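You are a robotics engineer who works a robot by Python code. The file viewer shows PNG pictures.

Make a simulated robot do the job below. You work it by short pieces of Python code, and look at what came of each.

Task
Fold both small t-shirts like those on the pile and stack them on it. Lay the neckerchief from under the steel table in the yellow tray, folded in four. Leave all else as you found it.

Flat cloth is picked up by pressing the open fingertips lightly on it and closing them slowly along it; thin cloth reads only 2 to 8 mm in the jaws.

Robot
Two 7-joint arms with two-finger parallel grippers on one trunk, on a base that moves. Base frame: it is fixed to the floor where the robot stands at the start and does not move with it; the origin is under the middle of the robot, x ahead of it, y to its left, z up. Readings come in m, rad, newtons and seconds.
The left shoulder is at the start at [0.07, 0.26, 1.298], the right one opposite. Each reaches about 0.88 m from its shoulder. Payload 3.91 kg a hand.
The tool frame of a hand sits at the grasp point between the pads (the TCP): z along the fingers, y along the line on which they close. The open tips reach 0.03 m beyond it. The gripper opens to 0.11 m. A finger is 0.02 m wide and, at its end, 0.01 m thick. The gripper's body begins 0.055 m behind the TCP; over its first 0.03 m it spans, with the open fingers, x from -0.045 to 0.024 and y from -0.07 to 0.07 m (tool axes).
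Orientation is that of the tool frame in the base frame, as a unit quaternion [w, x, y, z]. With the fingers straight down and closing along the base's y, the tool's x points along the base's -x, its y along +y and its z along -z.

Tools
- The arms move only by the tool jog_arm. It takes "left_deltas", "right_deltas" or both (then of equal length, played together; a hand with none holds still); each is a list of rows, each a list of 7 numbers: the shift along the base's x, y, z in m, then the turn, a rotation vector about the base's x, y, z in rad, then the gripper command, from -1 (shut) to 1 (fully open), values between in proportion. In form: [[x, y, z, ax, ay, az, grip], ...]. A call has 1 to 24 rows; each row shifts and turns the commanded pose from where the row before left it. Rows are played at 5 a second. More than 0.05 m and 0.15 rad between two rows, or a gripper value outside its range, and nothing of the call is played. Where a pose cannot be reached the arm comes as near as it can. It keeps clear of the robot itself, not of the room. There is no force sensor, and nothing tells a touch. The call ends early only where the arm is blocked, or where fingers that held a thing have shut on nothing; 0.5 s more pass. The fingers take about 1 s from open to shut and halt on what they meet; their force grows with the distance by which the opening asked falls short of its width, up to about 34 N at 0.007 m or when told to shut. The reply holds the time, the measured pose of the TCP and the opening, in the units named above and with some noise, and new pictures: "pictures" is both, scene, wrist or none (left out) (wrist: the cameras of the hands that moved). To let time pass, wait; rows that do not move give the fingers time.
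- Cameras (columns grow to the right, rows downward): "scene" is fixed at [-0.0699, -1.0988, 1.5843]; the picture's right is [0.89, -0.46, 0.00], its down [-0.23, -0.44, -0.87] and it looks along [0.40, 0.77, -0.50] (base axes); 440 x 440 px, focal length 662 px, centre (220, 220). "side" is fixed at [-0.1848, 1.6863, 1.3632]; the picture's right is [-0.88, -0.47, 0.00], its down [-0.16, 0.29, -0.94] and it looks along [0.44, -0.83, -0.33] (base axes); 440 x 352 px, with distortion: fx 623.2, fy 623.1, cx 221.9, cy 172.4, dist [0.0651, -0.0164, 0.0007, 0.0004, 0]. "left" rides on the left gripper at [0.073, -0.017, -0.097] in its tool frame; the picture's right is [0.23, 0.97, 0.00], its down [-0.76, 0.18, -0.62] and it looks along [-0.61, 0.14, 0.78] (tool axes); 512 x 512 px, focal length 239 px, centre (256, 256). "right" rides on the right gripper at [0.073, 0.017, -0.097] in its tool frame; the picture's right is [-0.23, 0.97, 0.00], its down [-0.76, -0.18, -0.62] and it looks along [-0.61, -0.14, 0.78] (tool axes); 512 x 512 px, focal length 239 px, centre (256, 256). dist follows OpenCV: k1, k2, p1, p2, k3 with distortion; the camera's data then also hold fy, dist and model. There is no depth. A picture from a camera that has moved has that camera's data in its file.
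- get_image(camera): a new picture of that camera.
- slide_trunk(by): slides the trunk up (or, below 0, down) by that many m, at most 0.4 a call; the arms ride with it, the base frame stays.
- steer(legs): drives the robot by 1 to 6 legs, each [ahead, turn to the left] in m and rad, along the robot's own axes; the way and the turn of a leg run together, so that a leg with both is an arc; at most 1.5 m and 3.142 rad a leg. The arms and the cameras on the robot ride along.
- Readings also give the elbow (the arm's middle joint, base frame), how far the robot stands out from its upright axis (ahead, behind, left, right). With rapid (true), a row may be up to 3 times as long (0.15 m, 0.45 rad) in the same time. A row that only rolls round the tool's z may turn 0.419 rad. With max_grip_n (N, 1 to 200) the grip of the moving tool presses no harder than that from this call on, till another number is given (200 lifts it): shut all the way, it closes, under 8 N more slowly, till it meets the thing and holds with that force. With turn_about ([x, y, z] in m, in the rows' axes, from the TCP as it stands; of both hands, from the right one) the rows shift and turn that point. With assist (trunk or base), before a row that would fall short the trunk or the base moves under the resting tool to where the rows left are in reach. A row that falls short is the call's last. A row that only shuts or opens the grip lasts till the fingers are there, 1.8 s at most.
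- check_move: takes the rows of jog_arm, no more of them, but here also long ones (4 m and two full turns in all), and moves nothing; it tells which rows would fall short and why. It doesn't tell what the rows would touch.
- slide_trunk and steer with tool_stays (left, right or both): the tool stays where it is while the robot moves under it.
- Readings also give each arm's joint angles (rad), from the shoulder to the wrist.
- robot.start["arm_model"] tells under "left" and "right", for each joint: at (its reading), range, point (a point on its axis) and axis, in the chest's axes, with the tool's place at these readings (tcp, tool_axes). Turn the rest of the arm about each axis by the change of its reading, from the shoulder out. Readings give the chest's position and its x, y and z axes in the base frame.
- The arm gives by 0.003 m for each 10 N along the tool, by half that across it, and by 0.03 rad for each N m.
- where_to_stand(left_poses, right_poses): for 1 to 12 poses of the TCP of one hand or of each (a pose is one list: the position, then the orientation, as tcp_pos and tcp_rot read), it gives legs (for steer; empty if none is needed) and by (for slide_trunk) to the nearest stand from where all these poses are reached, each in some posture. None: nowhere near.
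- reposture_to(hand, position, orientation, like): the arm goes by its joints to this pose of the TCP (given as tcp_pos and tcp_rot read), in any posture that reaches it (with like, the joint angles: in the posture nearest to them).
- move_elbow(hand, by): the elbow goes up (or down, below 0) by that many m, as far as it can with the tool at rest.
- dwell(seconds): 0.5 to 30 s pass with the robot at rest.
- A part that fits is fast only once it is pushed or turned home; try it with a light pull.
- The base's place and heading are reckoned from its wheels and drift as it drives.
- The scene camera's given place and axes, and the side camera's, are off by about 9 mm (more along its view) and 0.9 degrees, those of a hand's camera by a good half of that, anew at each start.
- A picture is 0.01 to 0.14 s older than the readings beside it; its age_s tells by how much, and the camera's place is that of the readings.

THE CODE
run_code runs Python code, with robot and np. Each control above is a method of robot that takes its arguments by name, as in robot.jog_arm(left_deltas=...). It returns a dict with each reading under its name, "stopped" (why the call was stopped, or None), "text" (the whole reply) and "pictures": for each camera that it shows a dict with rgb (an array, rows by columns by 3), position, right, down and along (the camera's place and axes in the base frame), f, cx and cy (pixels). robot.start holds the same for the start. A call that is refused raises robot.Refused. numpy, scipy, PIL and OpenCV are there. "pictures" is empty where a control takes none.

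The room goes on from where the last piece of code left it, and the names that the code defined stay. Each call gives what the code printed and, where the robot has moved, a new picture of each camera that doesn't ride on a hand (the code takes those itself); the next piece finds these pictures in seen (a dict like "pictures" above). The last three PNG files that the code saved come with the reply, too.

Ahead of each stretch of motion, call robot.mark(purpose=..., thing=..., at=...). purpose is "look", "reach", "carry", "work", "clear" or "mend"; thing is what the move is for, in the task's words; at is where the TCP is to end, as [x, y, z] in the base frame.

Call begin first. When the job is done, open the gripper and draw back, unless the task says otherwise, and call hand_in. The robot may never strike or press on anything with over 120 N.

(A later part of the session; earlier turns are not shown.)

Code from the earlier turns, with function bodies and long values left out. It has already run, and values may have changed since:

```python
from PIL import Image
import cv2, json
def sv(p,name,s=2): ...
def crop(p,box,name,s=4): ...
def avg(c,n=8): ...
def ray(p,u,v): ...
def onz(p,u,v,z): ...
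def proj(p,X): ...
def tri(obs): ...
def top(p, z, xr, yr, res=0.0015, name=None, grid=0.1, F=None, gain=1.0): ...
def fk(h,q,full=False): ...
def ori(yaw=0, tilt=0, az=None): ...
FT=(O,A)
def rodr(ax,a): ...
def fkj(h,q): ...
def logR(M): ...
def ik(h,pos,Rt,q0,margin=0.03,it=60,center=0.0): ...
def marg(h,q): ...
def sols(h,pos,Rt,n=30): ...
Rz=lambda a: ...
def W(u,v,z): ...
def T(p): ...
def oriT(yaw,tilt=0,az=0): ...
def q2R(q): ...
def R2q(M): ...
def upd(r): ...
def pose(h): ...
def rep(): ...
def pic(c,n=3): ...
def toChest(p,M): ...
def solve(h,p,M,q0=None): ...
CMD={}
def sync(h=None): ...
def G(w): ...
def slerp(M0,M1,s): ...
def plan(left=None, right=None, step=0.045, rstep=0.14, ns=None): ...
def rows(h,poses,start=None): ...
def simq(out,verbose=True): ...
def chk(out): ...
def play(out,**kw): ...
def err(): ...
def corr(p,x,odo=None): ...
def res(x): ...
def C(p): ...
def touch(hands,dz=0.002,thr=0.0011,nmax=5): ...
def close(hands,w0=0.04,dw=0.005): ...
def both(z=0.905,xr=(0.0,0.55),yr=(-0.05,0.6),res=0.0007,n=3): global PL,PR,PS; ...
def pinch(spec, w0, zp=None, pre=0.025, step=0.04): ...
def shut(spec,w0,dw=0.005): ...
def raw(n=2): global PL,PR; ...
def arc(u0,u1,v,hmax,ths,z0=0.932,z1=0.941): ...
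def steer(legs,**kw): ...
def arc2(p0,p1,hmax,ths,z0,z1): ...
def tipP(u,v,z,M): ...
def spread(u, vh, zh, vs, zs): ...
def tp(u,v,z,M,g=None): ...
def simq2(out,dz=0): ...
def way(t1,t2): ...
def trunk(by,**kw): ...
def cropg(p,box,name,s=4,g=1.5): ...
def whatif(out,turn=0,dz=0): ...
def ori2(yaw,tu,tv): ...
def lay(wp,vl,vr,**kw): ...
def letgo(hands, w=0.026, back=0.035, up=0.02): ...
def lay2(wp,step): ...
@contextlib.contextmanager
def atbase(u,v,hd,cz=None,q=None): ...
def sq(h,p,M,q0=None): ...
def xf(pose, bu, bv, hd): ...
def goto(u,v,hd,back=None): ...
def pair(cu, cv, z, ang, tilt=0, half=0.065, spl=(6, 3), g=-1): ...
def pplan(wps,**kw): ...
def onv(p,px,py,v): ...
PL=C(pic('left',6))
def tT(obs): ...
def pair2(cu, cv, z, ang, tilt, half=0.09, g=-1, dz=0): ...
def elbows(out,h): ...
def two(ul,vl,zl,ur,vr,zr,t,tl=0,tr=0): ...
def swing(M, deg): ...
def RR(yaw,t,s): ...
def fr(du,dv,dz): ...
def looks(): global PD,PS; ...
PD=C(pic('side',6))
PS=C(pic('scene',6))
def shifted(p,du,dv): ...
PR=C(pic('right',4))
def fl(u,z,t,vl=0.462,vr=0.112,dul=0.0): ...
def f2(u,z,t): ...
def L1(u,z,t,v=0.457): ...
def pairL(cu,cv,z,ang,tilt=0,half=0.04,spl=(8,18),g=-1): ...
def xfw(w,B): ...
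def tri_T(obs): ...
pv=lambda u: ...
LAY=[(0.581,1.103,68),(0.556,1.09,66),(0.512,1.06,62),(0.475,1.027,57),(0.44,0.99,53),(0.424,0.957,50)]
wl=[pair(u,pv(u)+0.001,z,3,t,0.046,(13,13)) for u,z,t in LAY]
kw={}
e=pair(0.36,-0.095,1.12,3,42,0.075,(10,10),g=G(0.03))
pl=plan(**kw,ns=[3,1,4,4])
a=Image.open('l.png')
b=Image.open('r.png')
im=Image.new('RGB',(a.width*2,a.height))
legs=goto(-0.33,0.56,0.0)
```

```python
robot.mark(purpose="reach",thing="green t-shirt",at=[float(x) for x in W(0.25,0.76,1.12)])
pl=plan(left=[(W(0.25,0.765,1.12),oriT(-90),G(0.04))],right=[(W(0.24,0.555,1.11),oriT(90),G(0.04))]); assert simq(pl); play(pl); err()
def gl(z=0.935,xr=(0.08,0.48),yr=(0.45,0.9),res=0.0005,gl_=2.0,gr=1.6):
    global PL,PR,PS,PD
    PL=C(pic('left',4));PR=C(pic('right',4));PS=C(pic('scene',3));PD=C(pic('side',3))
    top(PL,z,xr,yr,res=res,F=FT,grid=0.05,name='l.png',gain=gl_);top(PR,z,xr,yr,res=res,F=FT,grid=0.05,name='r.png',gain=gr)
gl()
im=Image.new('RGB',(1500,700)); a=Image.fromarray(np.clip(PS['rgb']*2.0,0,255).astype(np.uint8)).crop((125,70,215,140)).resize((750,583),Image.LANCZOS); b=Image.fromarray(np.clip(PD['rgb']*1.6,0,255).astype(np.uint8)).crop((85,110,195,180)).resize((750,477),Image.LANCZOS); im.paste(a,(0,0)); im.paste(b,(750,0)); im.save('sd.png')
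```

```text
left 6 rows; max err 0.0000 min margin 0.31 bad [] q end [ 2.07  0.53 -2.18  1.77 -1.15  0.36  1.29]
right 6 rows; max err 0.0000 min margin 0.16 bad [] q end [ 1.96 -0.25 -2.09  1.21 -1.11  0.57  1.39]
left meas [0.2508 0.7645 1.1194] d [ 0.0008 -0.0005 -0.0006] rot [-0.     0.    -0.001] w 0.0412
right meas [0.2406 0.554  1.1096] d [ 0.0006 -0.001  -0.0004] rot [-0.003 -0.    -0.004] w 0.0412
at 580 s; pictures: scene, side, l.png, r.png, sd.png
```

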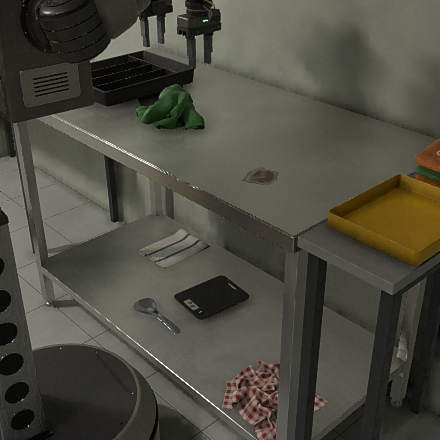

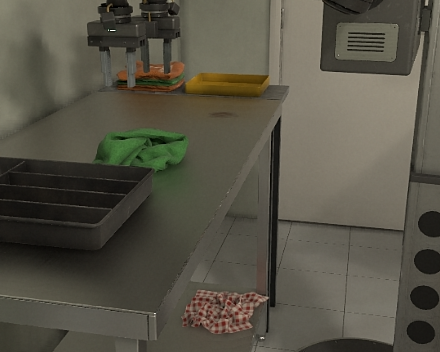

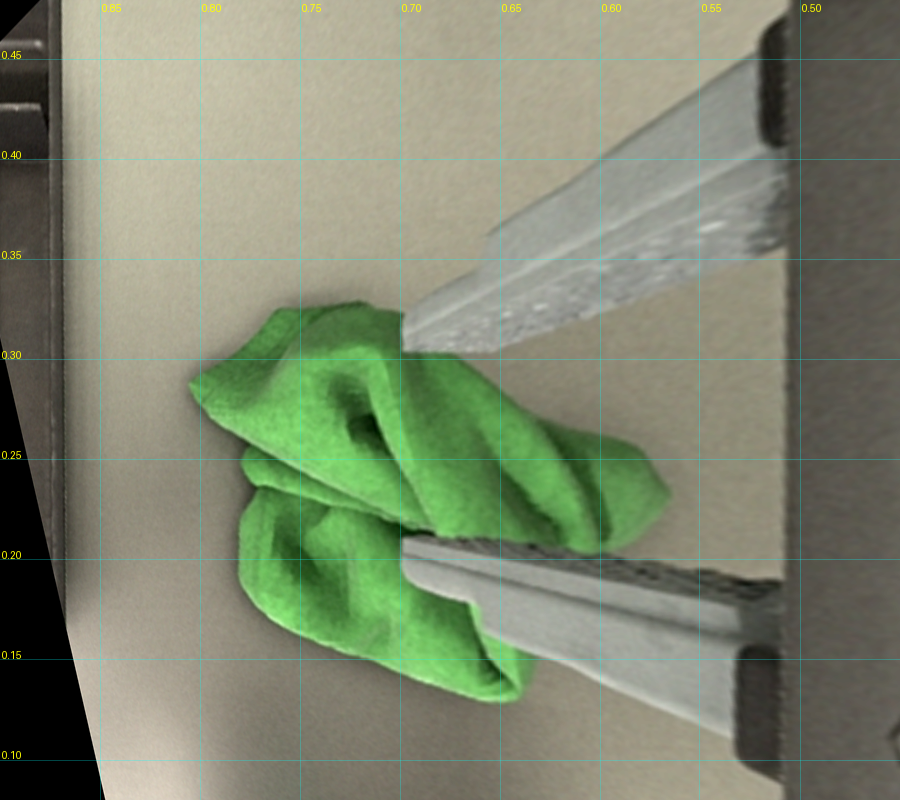

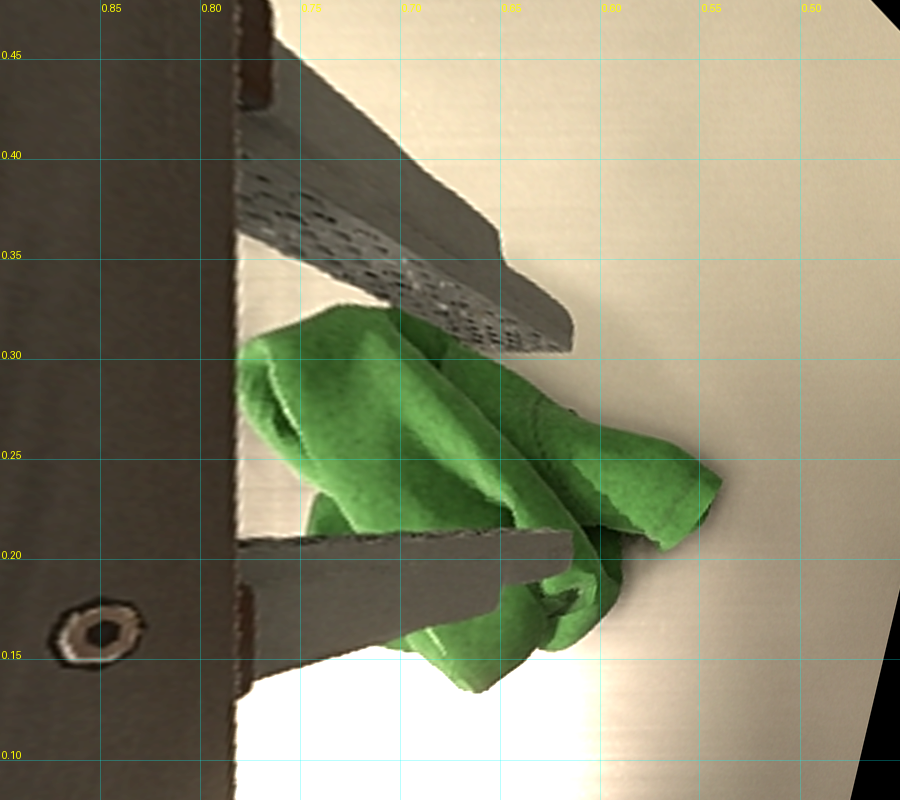

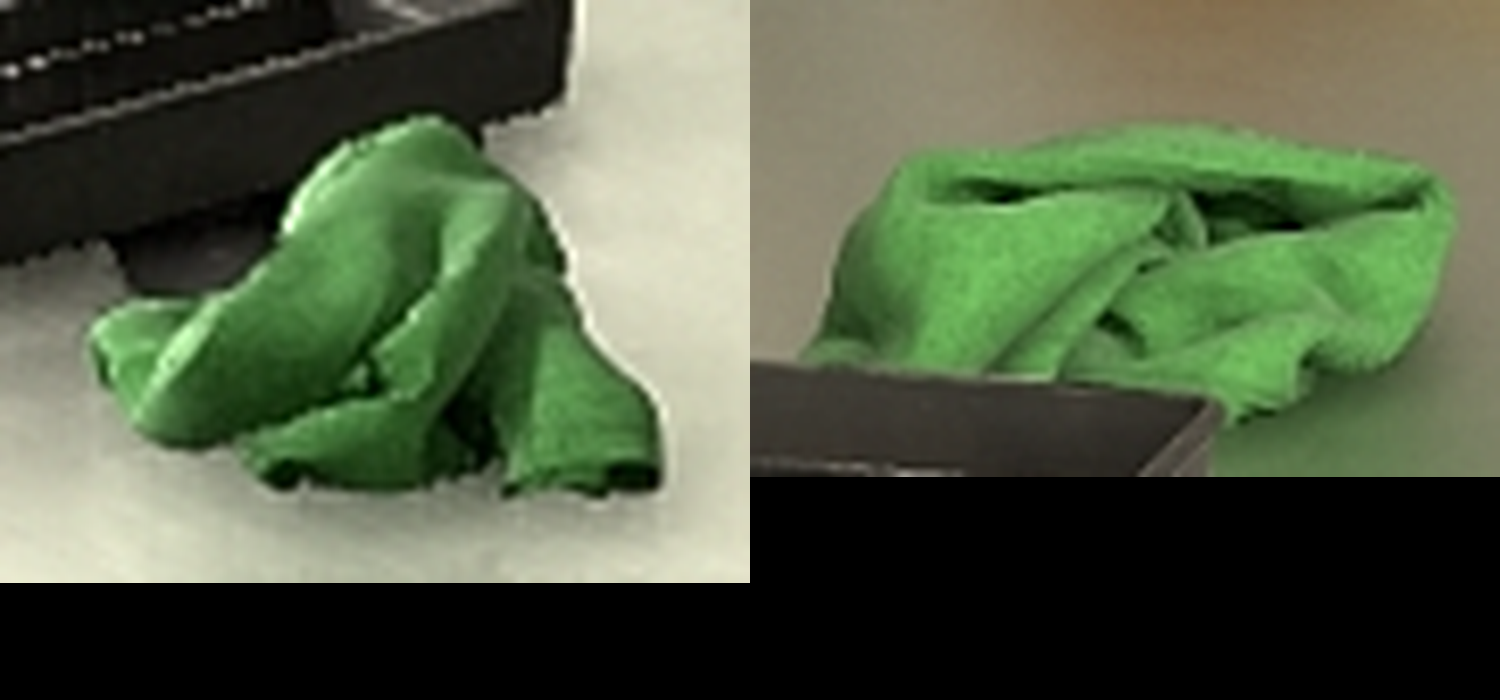

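```python
def enh(p,box,name,s=5,gain=2.0,rot=0):
    im=p['rgb'].astype(np.float32)
    g=im[...,1][box[1]:box[3],box[0]:box[2]]
    c=im[box[1]:box[3],box[0]:box[2]]
    c=cv2.resize(c,None,fx=s,fy=s,interpolation=cv2.INTER_CUBIC)
    L=c.mean(2)+2; B=cv2.GaussianBlur(L,(0,0),5*s)
    out=c*((L/B)**1.2*110/L*(B/B.mean())**0.25)[...,None]
    Image.fromarray(np.clip(out,0,255).astype(np.uint8)).rotate(rot,expand=True).save(name)
PL=C(pic('left',8));PR=C(pic('right',8))
def bbox(p,col='g',pad=15):
    im=p['rgb'].astype(float); m=(im[...,1]>im[...,0]*1.25)&(im[...,1]>im[...,2]*1.25)&(im[...,1]>20)
    m=cv2.morphologyEx(m.astype(np.uint8),cv2.MORPH_OPEN,np.ones((5,5),np.uint8)); m[300:][:]=m[300:]
    n,lab,st,_=cv2.connectedComponentsWithStats(m); k=[i for i in range(1,n) if st[i,4]>300]
    x0=min(st[i,0] for i in k);y0=min(st[i,1] for i in k);x1=max(st[i,0]+st[i,2] for i in k);y1=max(st[i,1]+st[i,3] for i in k)
    return (int(max(0,x0-pad)),int(max(0,y0-pad)),int(min(im.shape[1],x1+pad)),int(min(im.shape[0],y1+pad)))
bl,br=bbox(PL),bbox(PR); print(bl,br)
enh(PL,bl,'l.png',5); enh(PR,br,'r.png',5)
```

```text
(130, 107, 328, 488) (164, 124, 364, 477)
at 580 s; pictures: l.png, r.png
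```

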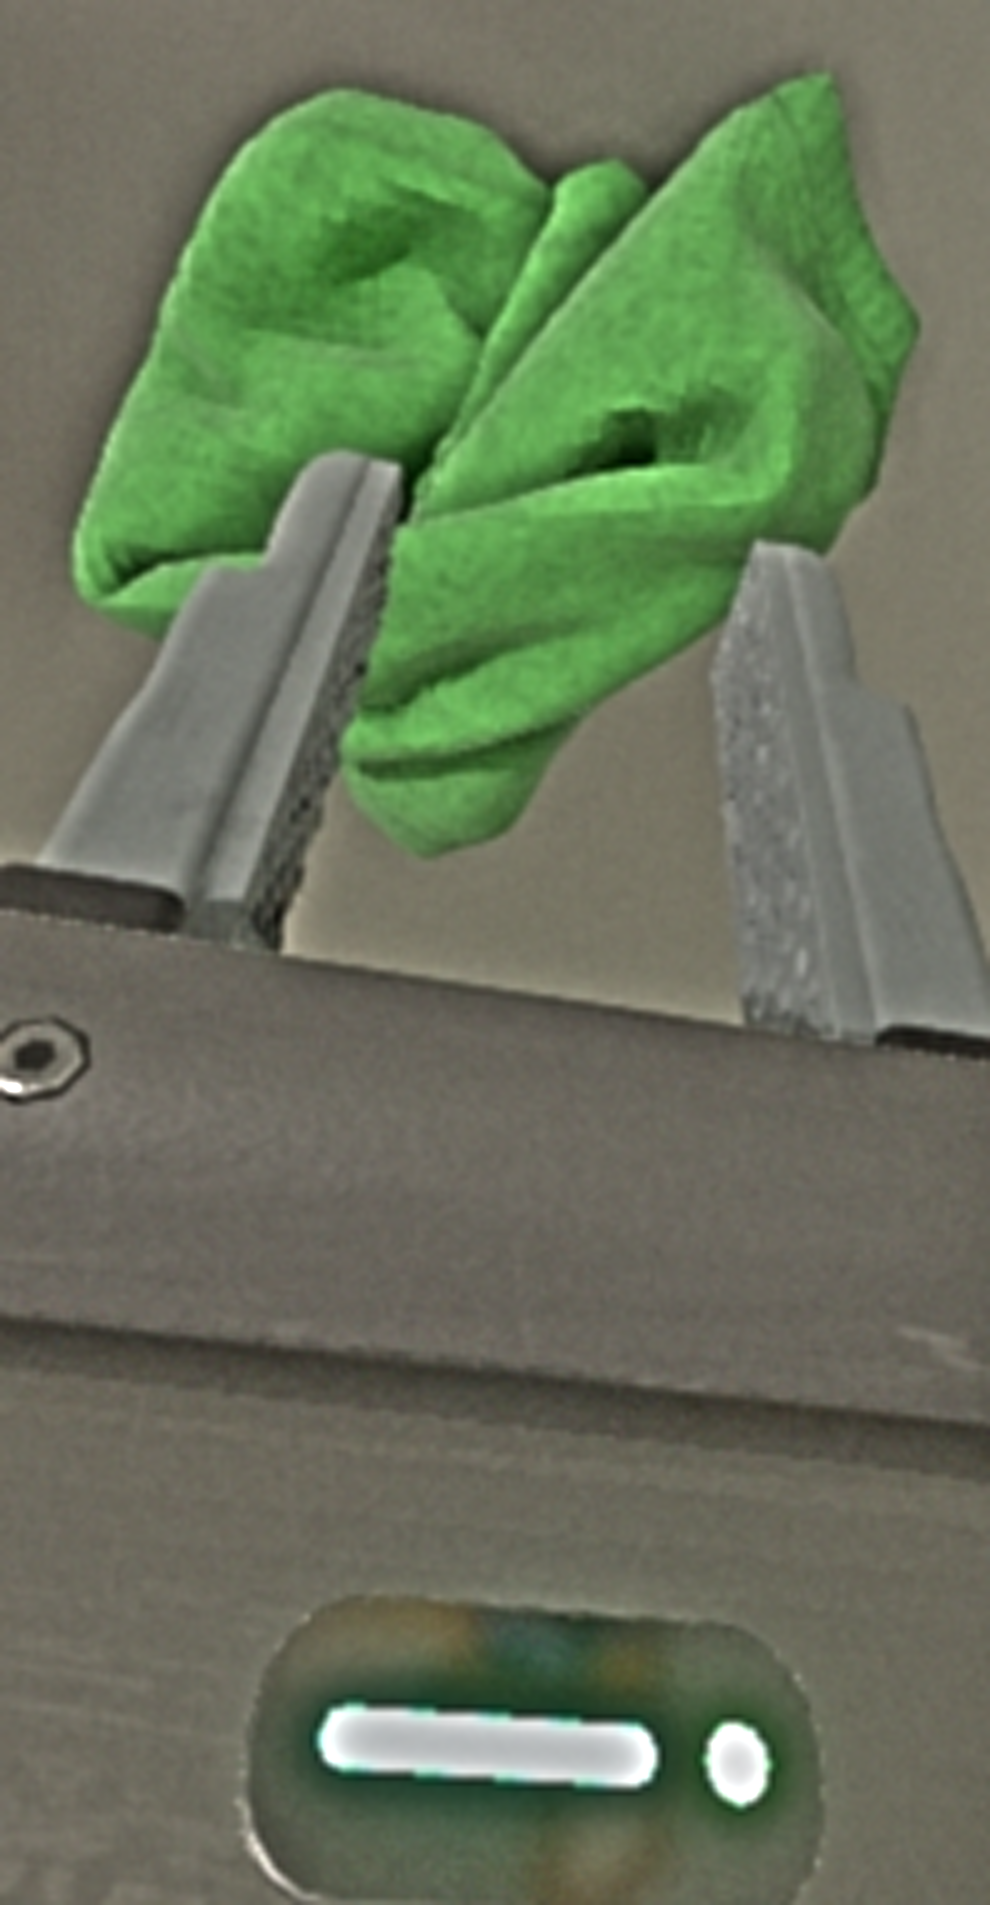

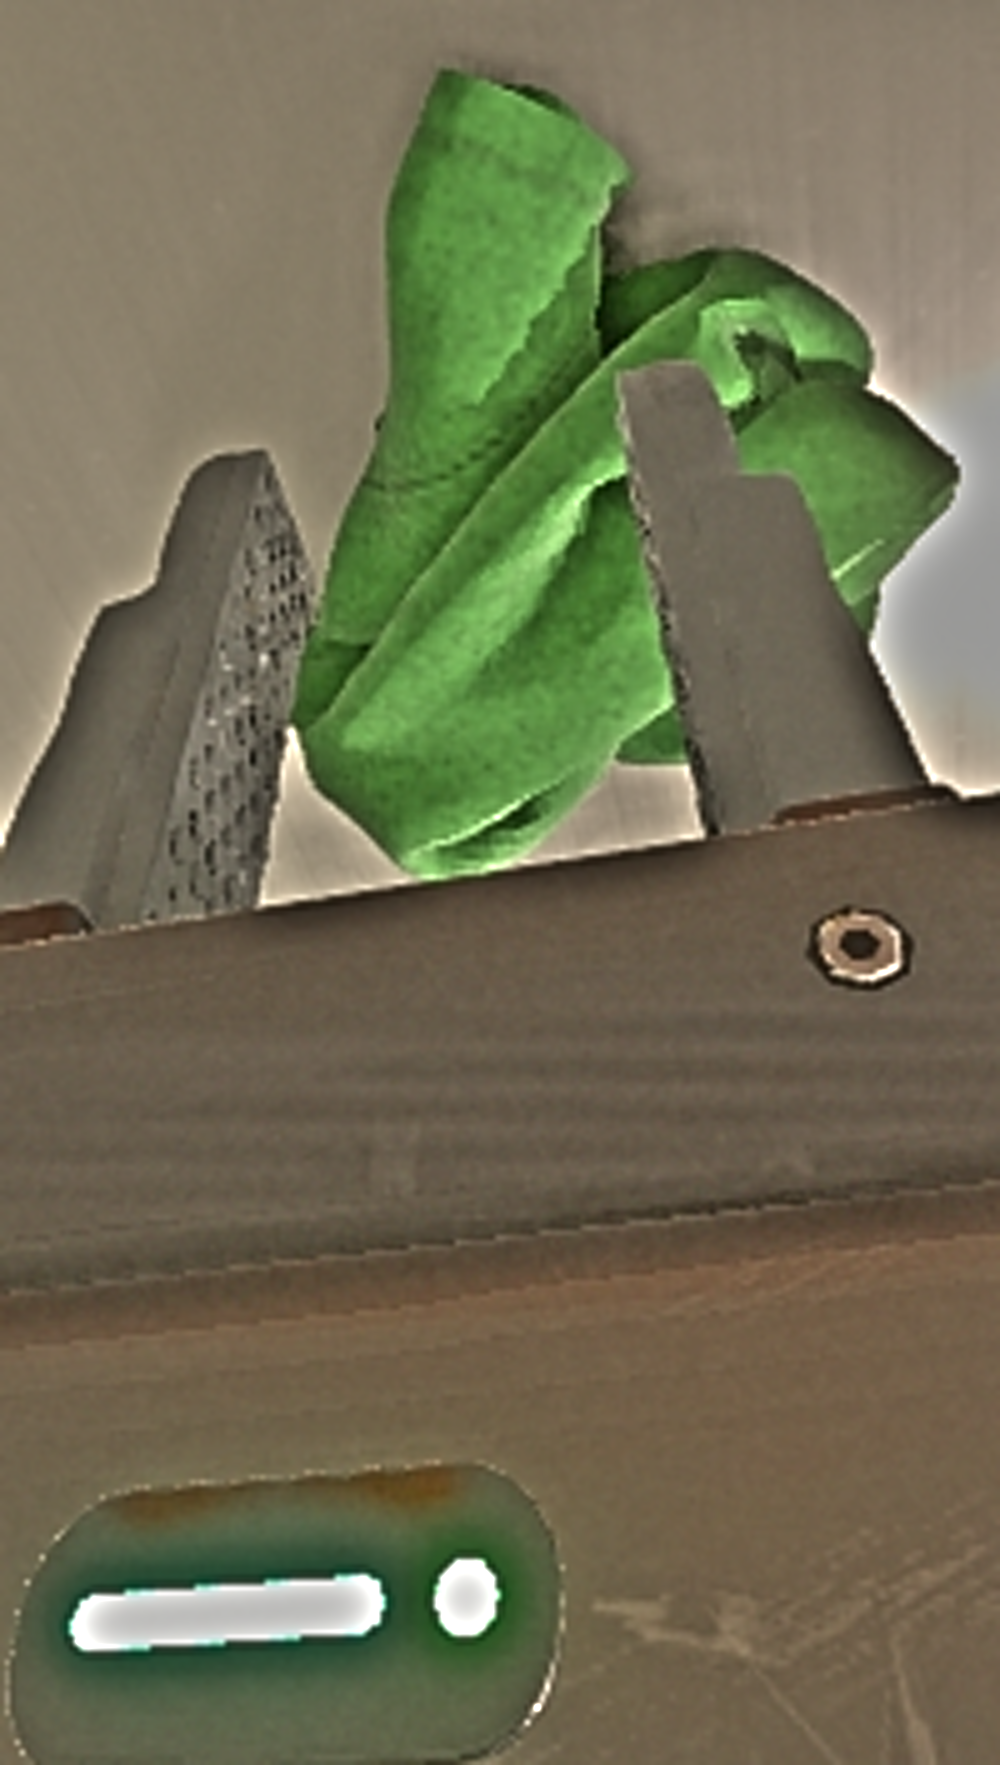

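```python
robot.mark(purpose="reach",thing="green t-shirt",at=[float(x) for x in W(0.297,0.778,1.02)])
pl=plan(left=[(W(0.297,0.778,1.025),oriT(-125),G(0.045))],right=[(W(0.231,0.571,1.015),oriT(64),G(0.068))],step=0.03); assert simq(pl); play(pl); err()
gl(z=0.91,xr=(0.12,0.42),yr=(0.48,0.88),res=0.0004)
PL=C(pic('left',8)); enh(PL,(150,90,400,310),'e.png',4)
```

```text
left 5 rows; max err 0.0000 min margin 0.31 bad [] q end [ 1.82  0.5  -2.15  1.5  -1.13  0.25  0.48]
right 5 rows; max err 0.0000 min margin 0.12 bad [] q end [ 1.74 -0.28 -2.06  1.13 -1.15  0.37  1.81]
left meas [0.2974 0.7775 1.0246] d [ 0.0004 -0.0005 -0.0004] rot [-0.001  0.004 -0.004] w 0.0442
right meas [0.2307 0.5704 1.0148] d [-0.0003 -0.0006 -0.0002] rot [-0.003  0.    -0.004] w 0.0683
at 582 s; pictures: scene, side, l.png, r.png, e.png
```

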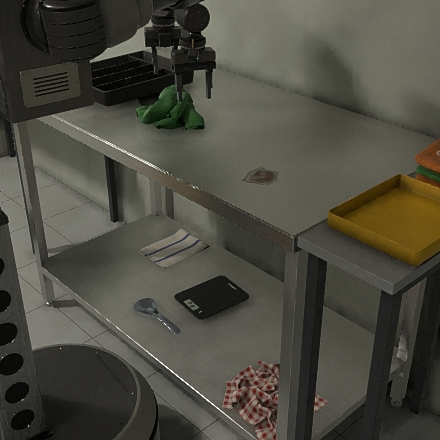

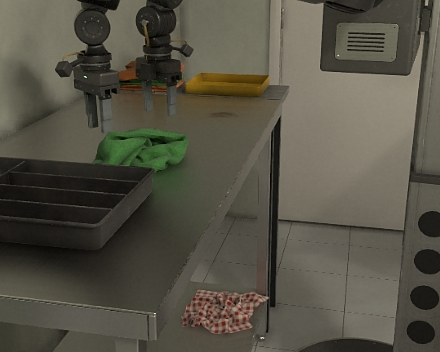

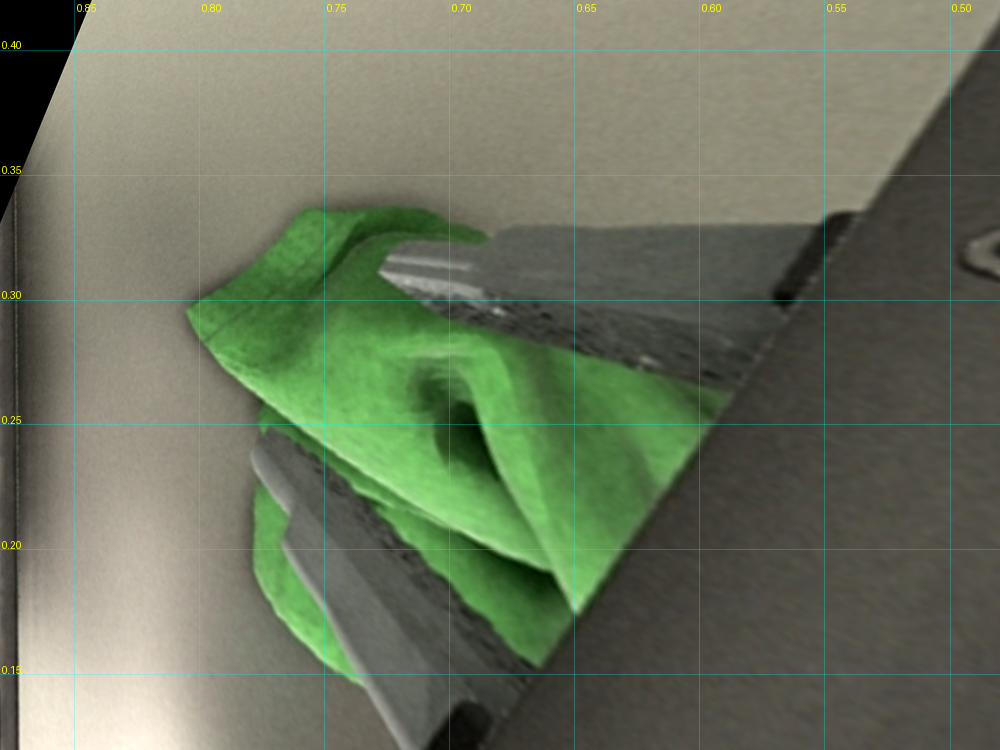

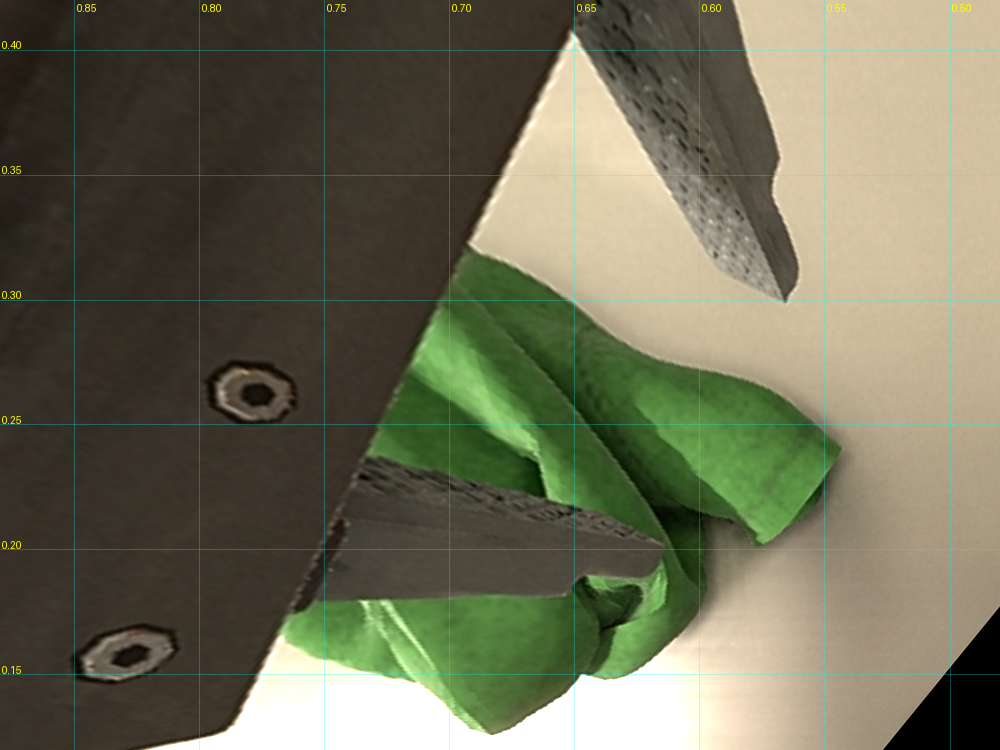

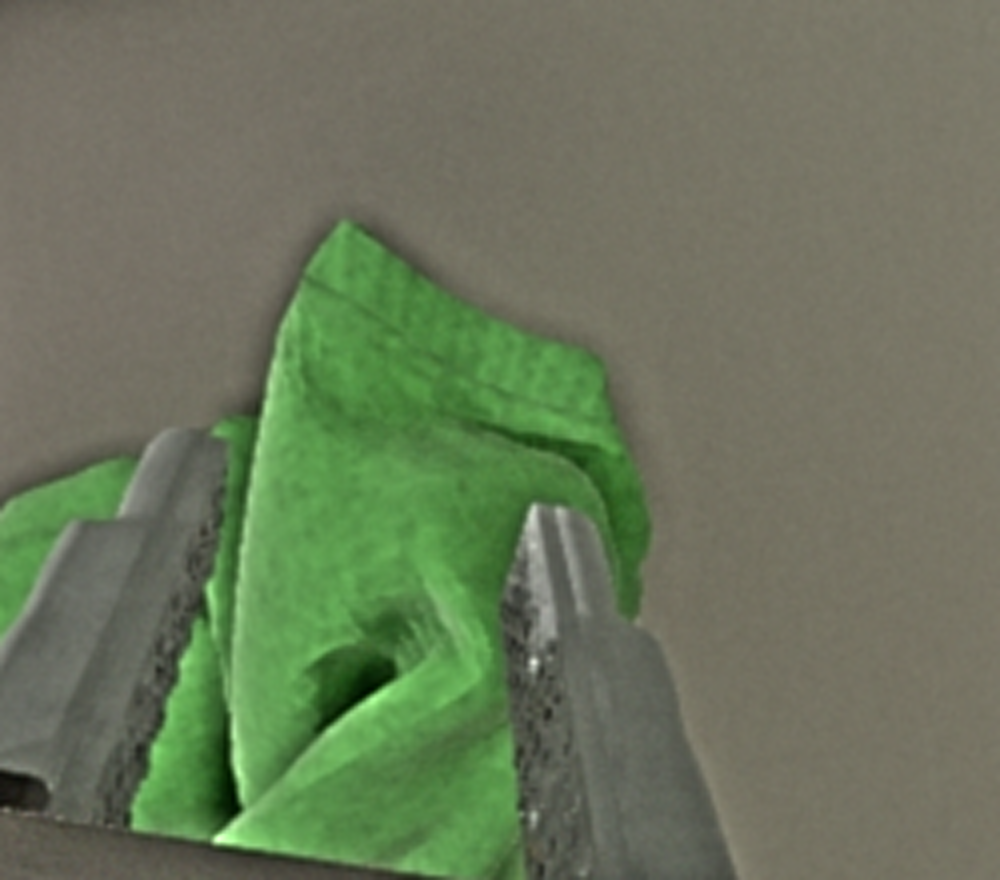

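```python
robot.mark(purpose="reach",thing="green t-shirt",at=[float(x) for x in W(0.227,0.565,0.932)])
R=oriT(58)
pl=plan(right=[(W(0.227,0.565,0.96),R,G(0.062)),(W(0.227,0.565,0.932),R,None),(None,None,None)],step=[0.03,0.012,1]); assert simq(pl); play(pl); err()
shut({'right':((0,0),R,(0,0))},0.062,dw=0.01)
raw()
# where the left hand could watch from
for pz in [(0.27,0.86,1.22)]:
    M=ori2(-90,0,-65)
    p2=plan(left=[(W(*pz),M,G(0.05))],right=[(W(0.27,0.55,1.52),ori2(90,60,0),None)]); simq(p2); chk(p2)
```

```text
right 6 rows; max err 0.0000 min margin 0.12 bad [] q end [ 1.52 -0.28 -2.02  1.01 -1.17  0.19  1.79]
left meas [0.2976 0.7776 1.0249] d [ 0.0006 -0.0004 -0.0001] rot [-0.001  0.002 -0.002] w 0.0442
right meas [0.2271 0.564  0.9314] d [ 0.0001 -0.001  -0.0006] rot [ 0.002 -0.003 -0.   ] w 0.0622
left meas [0.2975 0.7775 1.0249] d [ 0.0005 -0.0005 -0.0001] rot [-0.001  0.002 -0.002] w 0.0442
right meas [0.2276 0.564  0.9318] d [ 0.0006 -0.001  -0.0002] rot [ 0.001 -0.002 -0.   ] w 0.0045
left 14 rows; max err 0.0000 min margin 0.35 bad [] q end [ 1.72  1.15 -1.63  1.48 -0.87  1.01  0.89]
right 14 rows; max err 0.0000 min margin 0.15 bad [] q end [ 2.63 -0.12 -1.88  1.34 -1.18  0.1   1.43]
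check: every row is in reach
at 600 s; pictures: scene, side, lr.png
```

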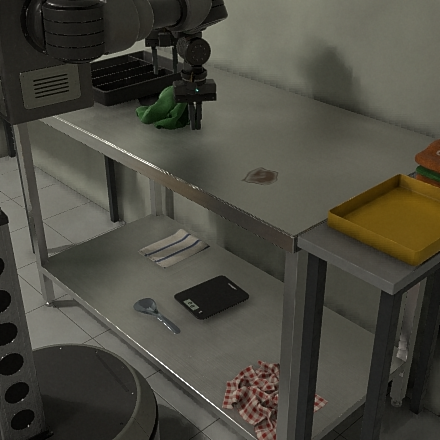

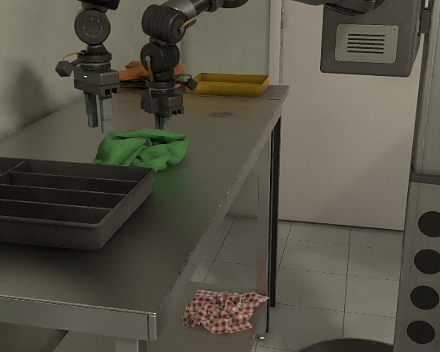

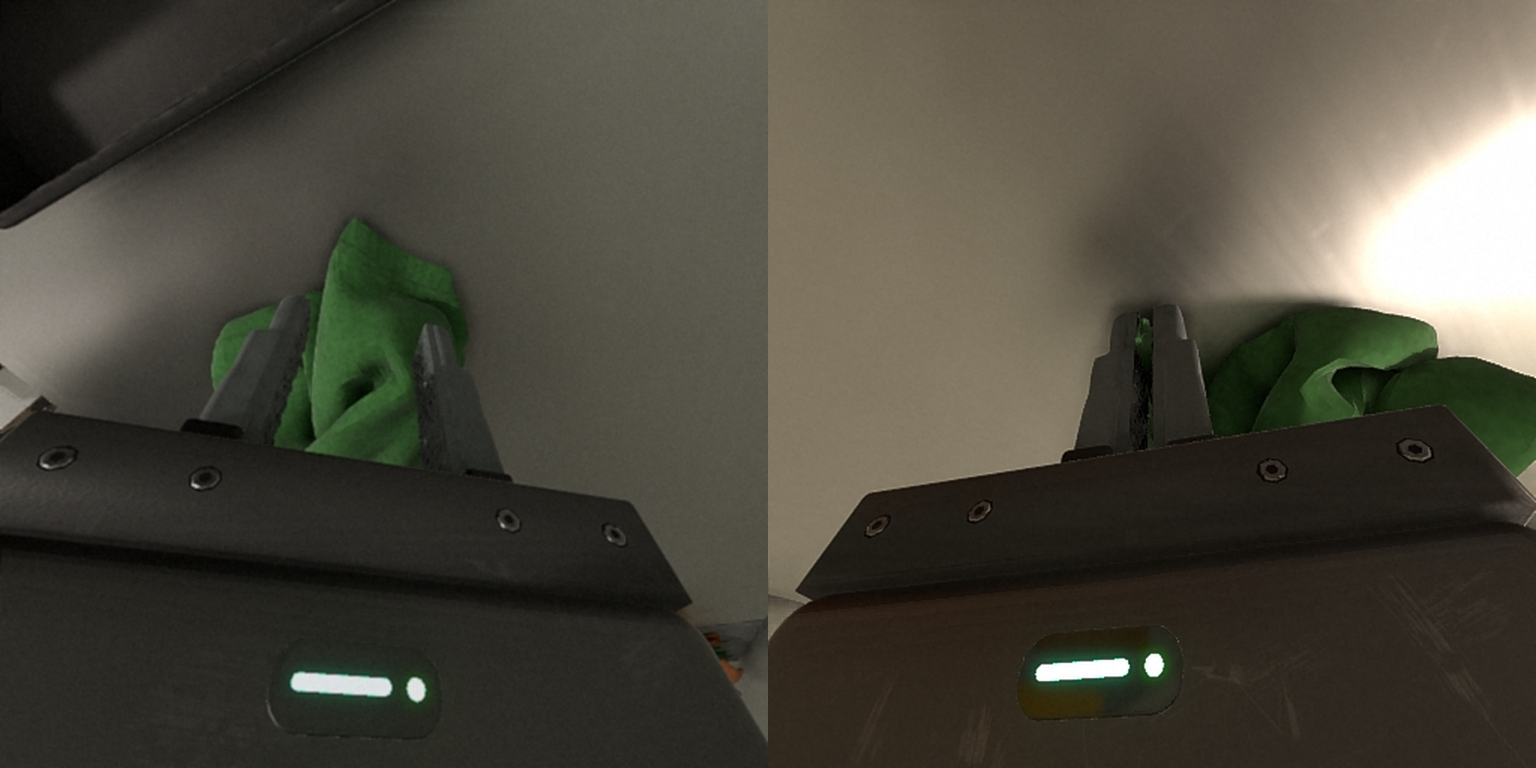

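```python
robot.mark(purpose="work",thing="green t-shirt",at=[float(x) for x in W(0.24,0.5,1.52)])
ML=ori2(-90,12,-78)
pl=plan(left=[(W(0.28,0.80,1.13),ori2(-110,0,-20),G(0.05)),(W(0.24,0.76,1.29),ML,None)],right=[(W(0.23,0.55,1.15),ori2(70,15,0),None),(W(0.24,0.5,1.52),ori2(90,58,0),None)],step=0.04)
assert simq(pl); chk(pl); play(pl); err(); robot.dwell(seconds=0.8)
def air(name='a.png'):
    global PL,PR,PS,PD
    PL=C(pic('left',4));PR=C(pic('right',3));PS=C(pic('scene',3));PD=C(pic('side',3))
    im=Image.new('RGB',(1500,800)); a=Image.fromarray(np.clip(PS['rgb']*2.0,0,255).astype(np.uint8)).crop((130,0,330,200)).resize((800,800),Image.LANCZOS); b=Image.fromarray(np.clip(PD['rgb']*1.6,0,255).astype(np.uint8)).crop((70,0,245,200)).resize((700,800),Image.LANCZOS); im.paste(a,(0,0)); im.paste(b,(800,0)); im.save('sd.png')
    Image.fromarray(np.clip(PL['rgb']*1.7,0,255).astype(np.uint8)).crop((0,0,512,340)).resize((1536,1020),Image.LANCZOS).save('l.png')
    Image.fromarray(np.clip(PR['rgb']*1.3,0,255).astype(np.uint8)).crop((0,0,512,340)).resize((1024,680),Image.LANCZOS).save('r.png')
air()
```

```text
left 16 rows; max err 0.0000 min margin 0.34 bad [] q end [ 1.41  1.22 -1.21  1.91 -0.44  0.63  1.3 ]
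right 16 rows; max err 0.0000 min margin 0.16 bad [] q end [ 2.69  0.03 -1.88  1.55 -1.18  0.12  1.48]
check: every row is in reach
left meas [0.2396 0.7588 1.2904] d [-0.0004 -0.0012  0.0004] rot [ 0.004 -0.001 -0.003] w 0.0501
right meas [0.24   0.4986 1.5195] d [ 0.     -0.0014 -0.0005] rot [ 0.004  0.    -0.   ] w 0.0045
at 605 s; pictures: scene, side, sd.png, l.png, r.png
```

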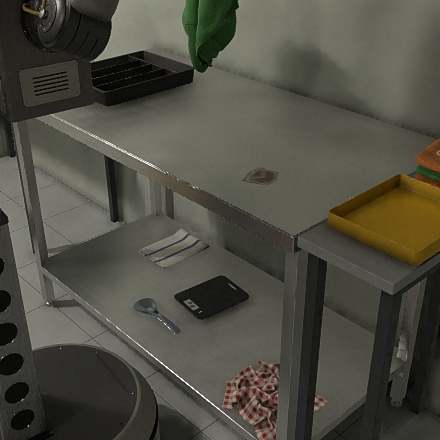

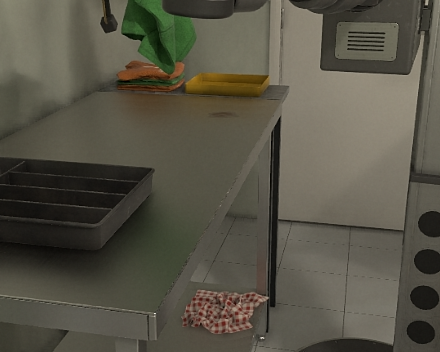

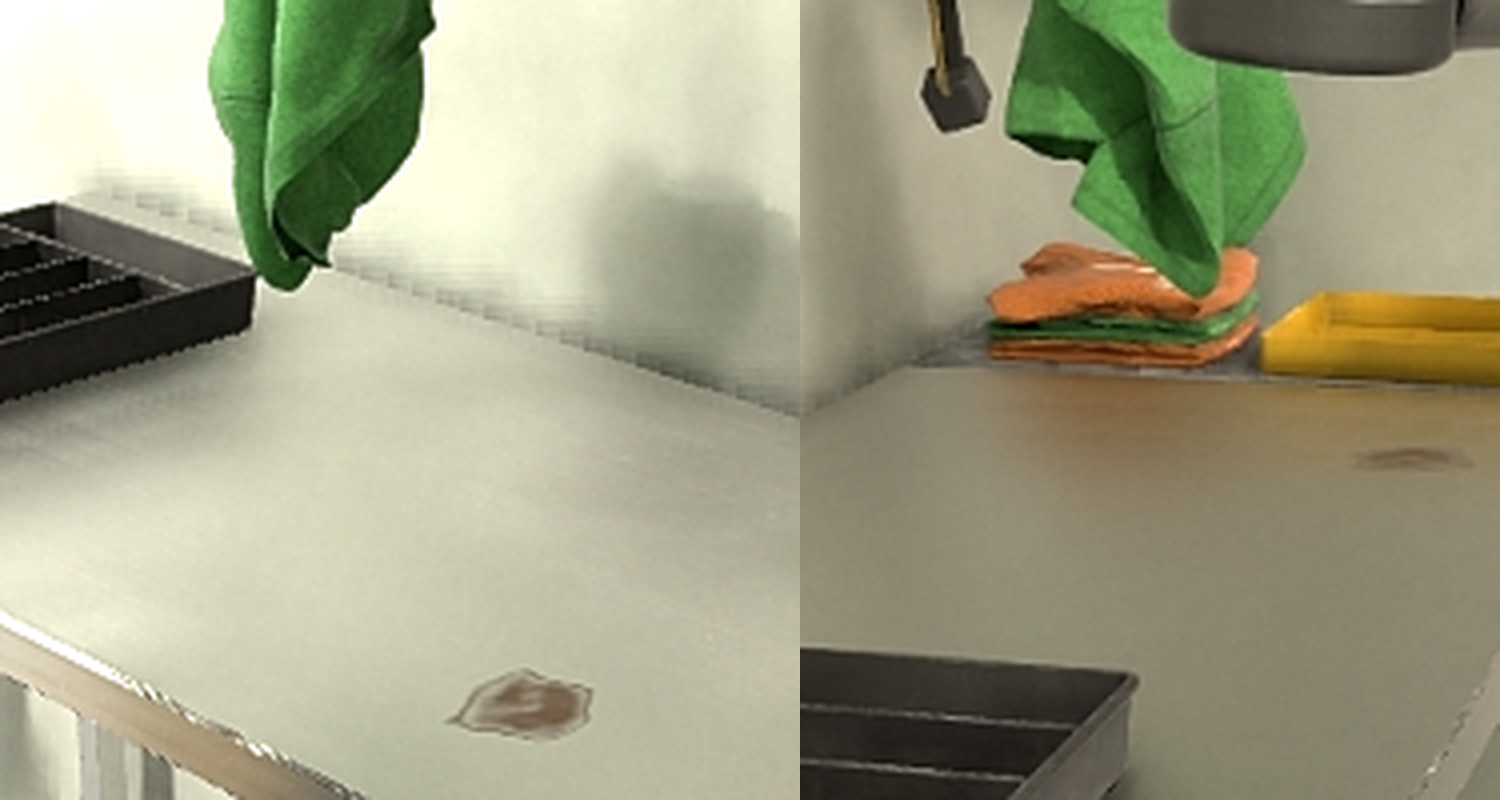

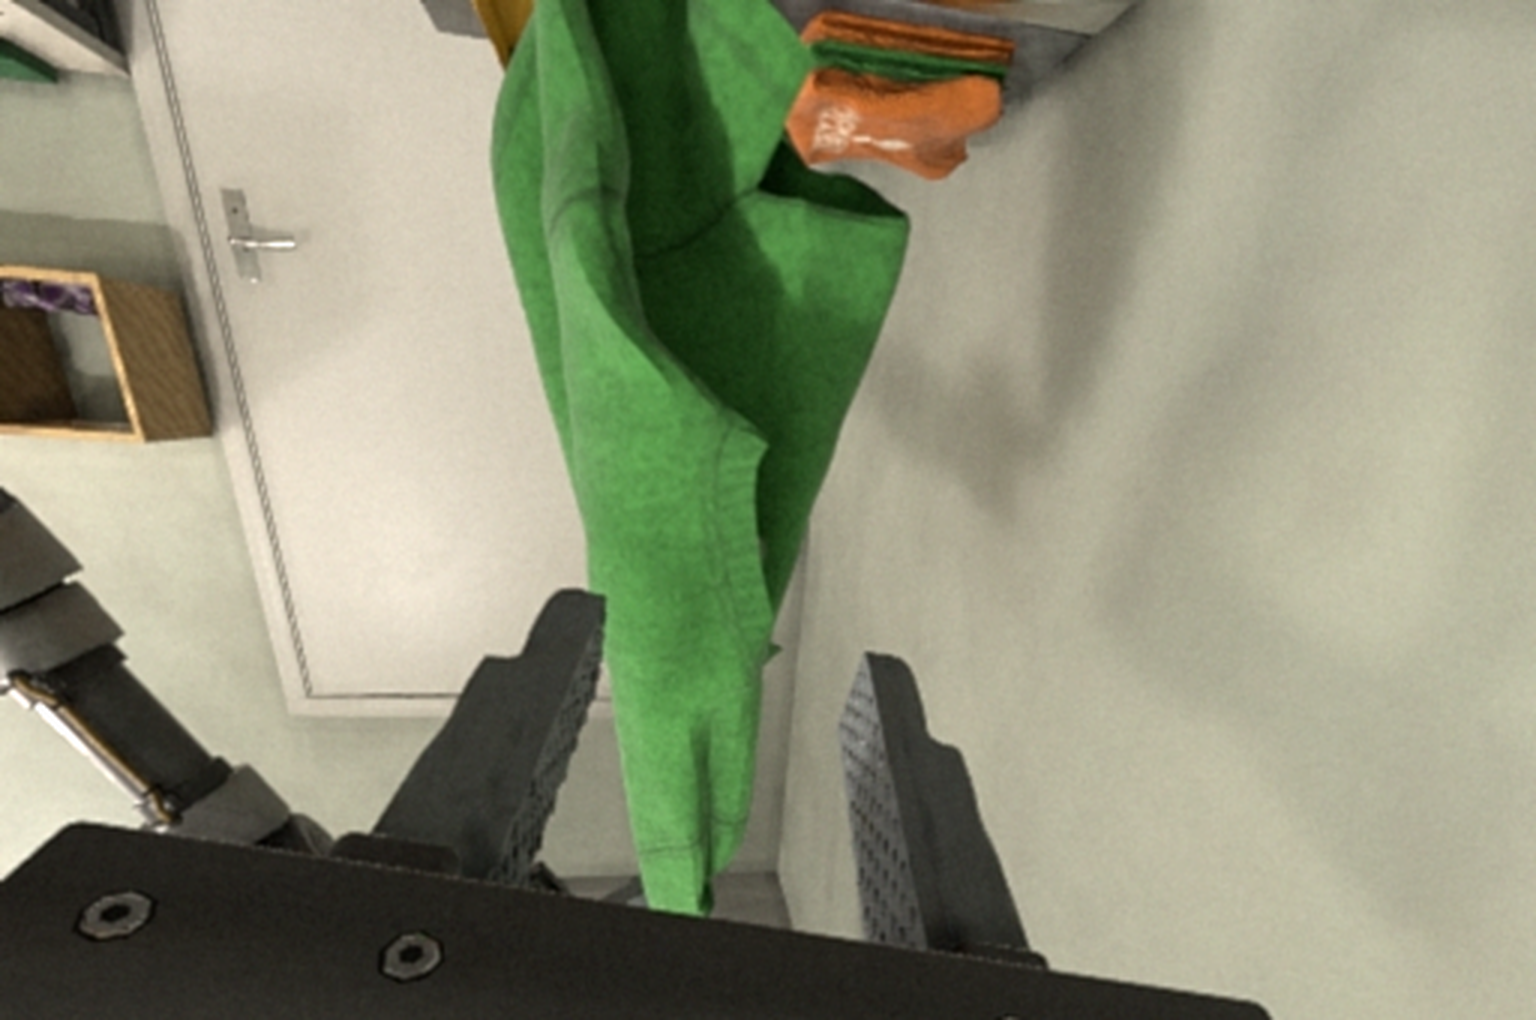

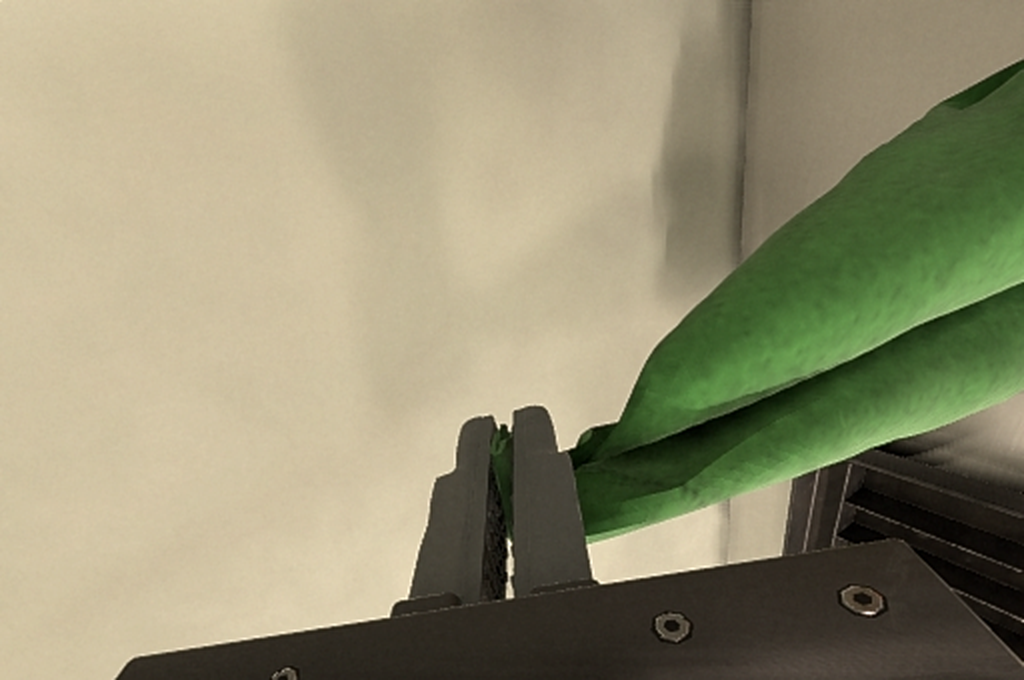

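```python
PL0=PL
Mr=Rz(np.radians(105))@ori2(90,50,0)
w=[tp(0.26,0.52,1.50,Mr)]
pl=plan(right=w,rstep=0.09); ok=simq(pl); chk(pl)
if ok:
    robot.mark(purpose="work",thing="green t-shirt",at=[float(x) for x in w[0][0]])
    play(pl); err(); robot.dwell(seconds=1.0); air()
    Image.open('l.png').rotate(180).save('l.png')
```

```text
right 21 rows; max err 0.0000 min margin 0.31 bad [] q end [ 2.27  0.08 -2.03  0.72 -0.3   1.6   0.07]
check: every row is in reach
left meas [0.2397 0.7591 1.2904] d [-0.0003 -0.0009  0.0004] rot [ 0.004 -0.001 -0.003] w 0.0501
right meas [0.265  0.4962 1.5193] d [-0.001  -0.0016  0.    ] rot [-0.003  0.001  0.004] w 0.0045
at 613 s; pictures: scene, side, sd.png, r.png, l.png
```

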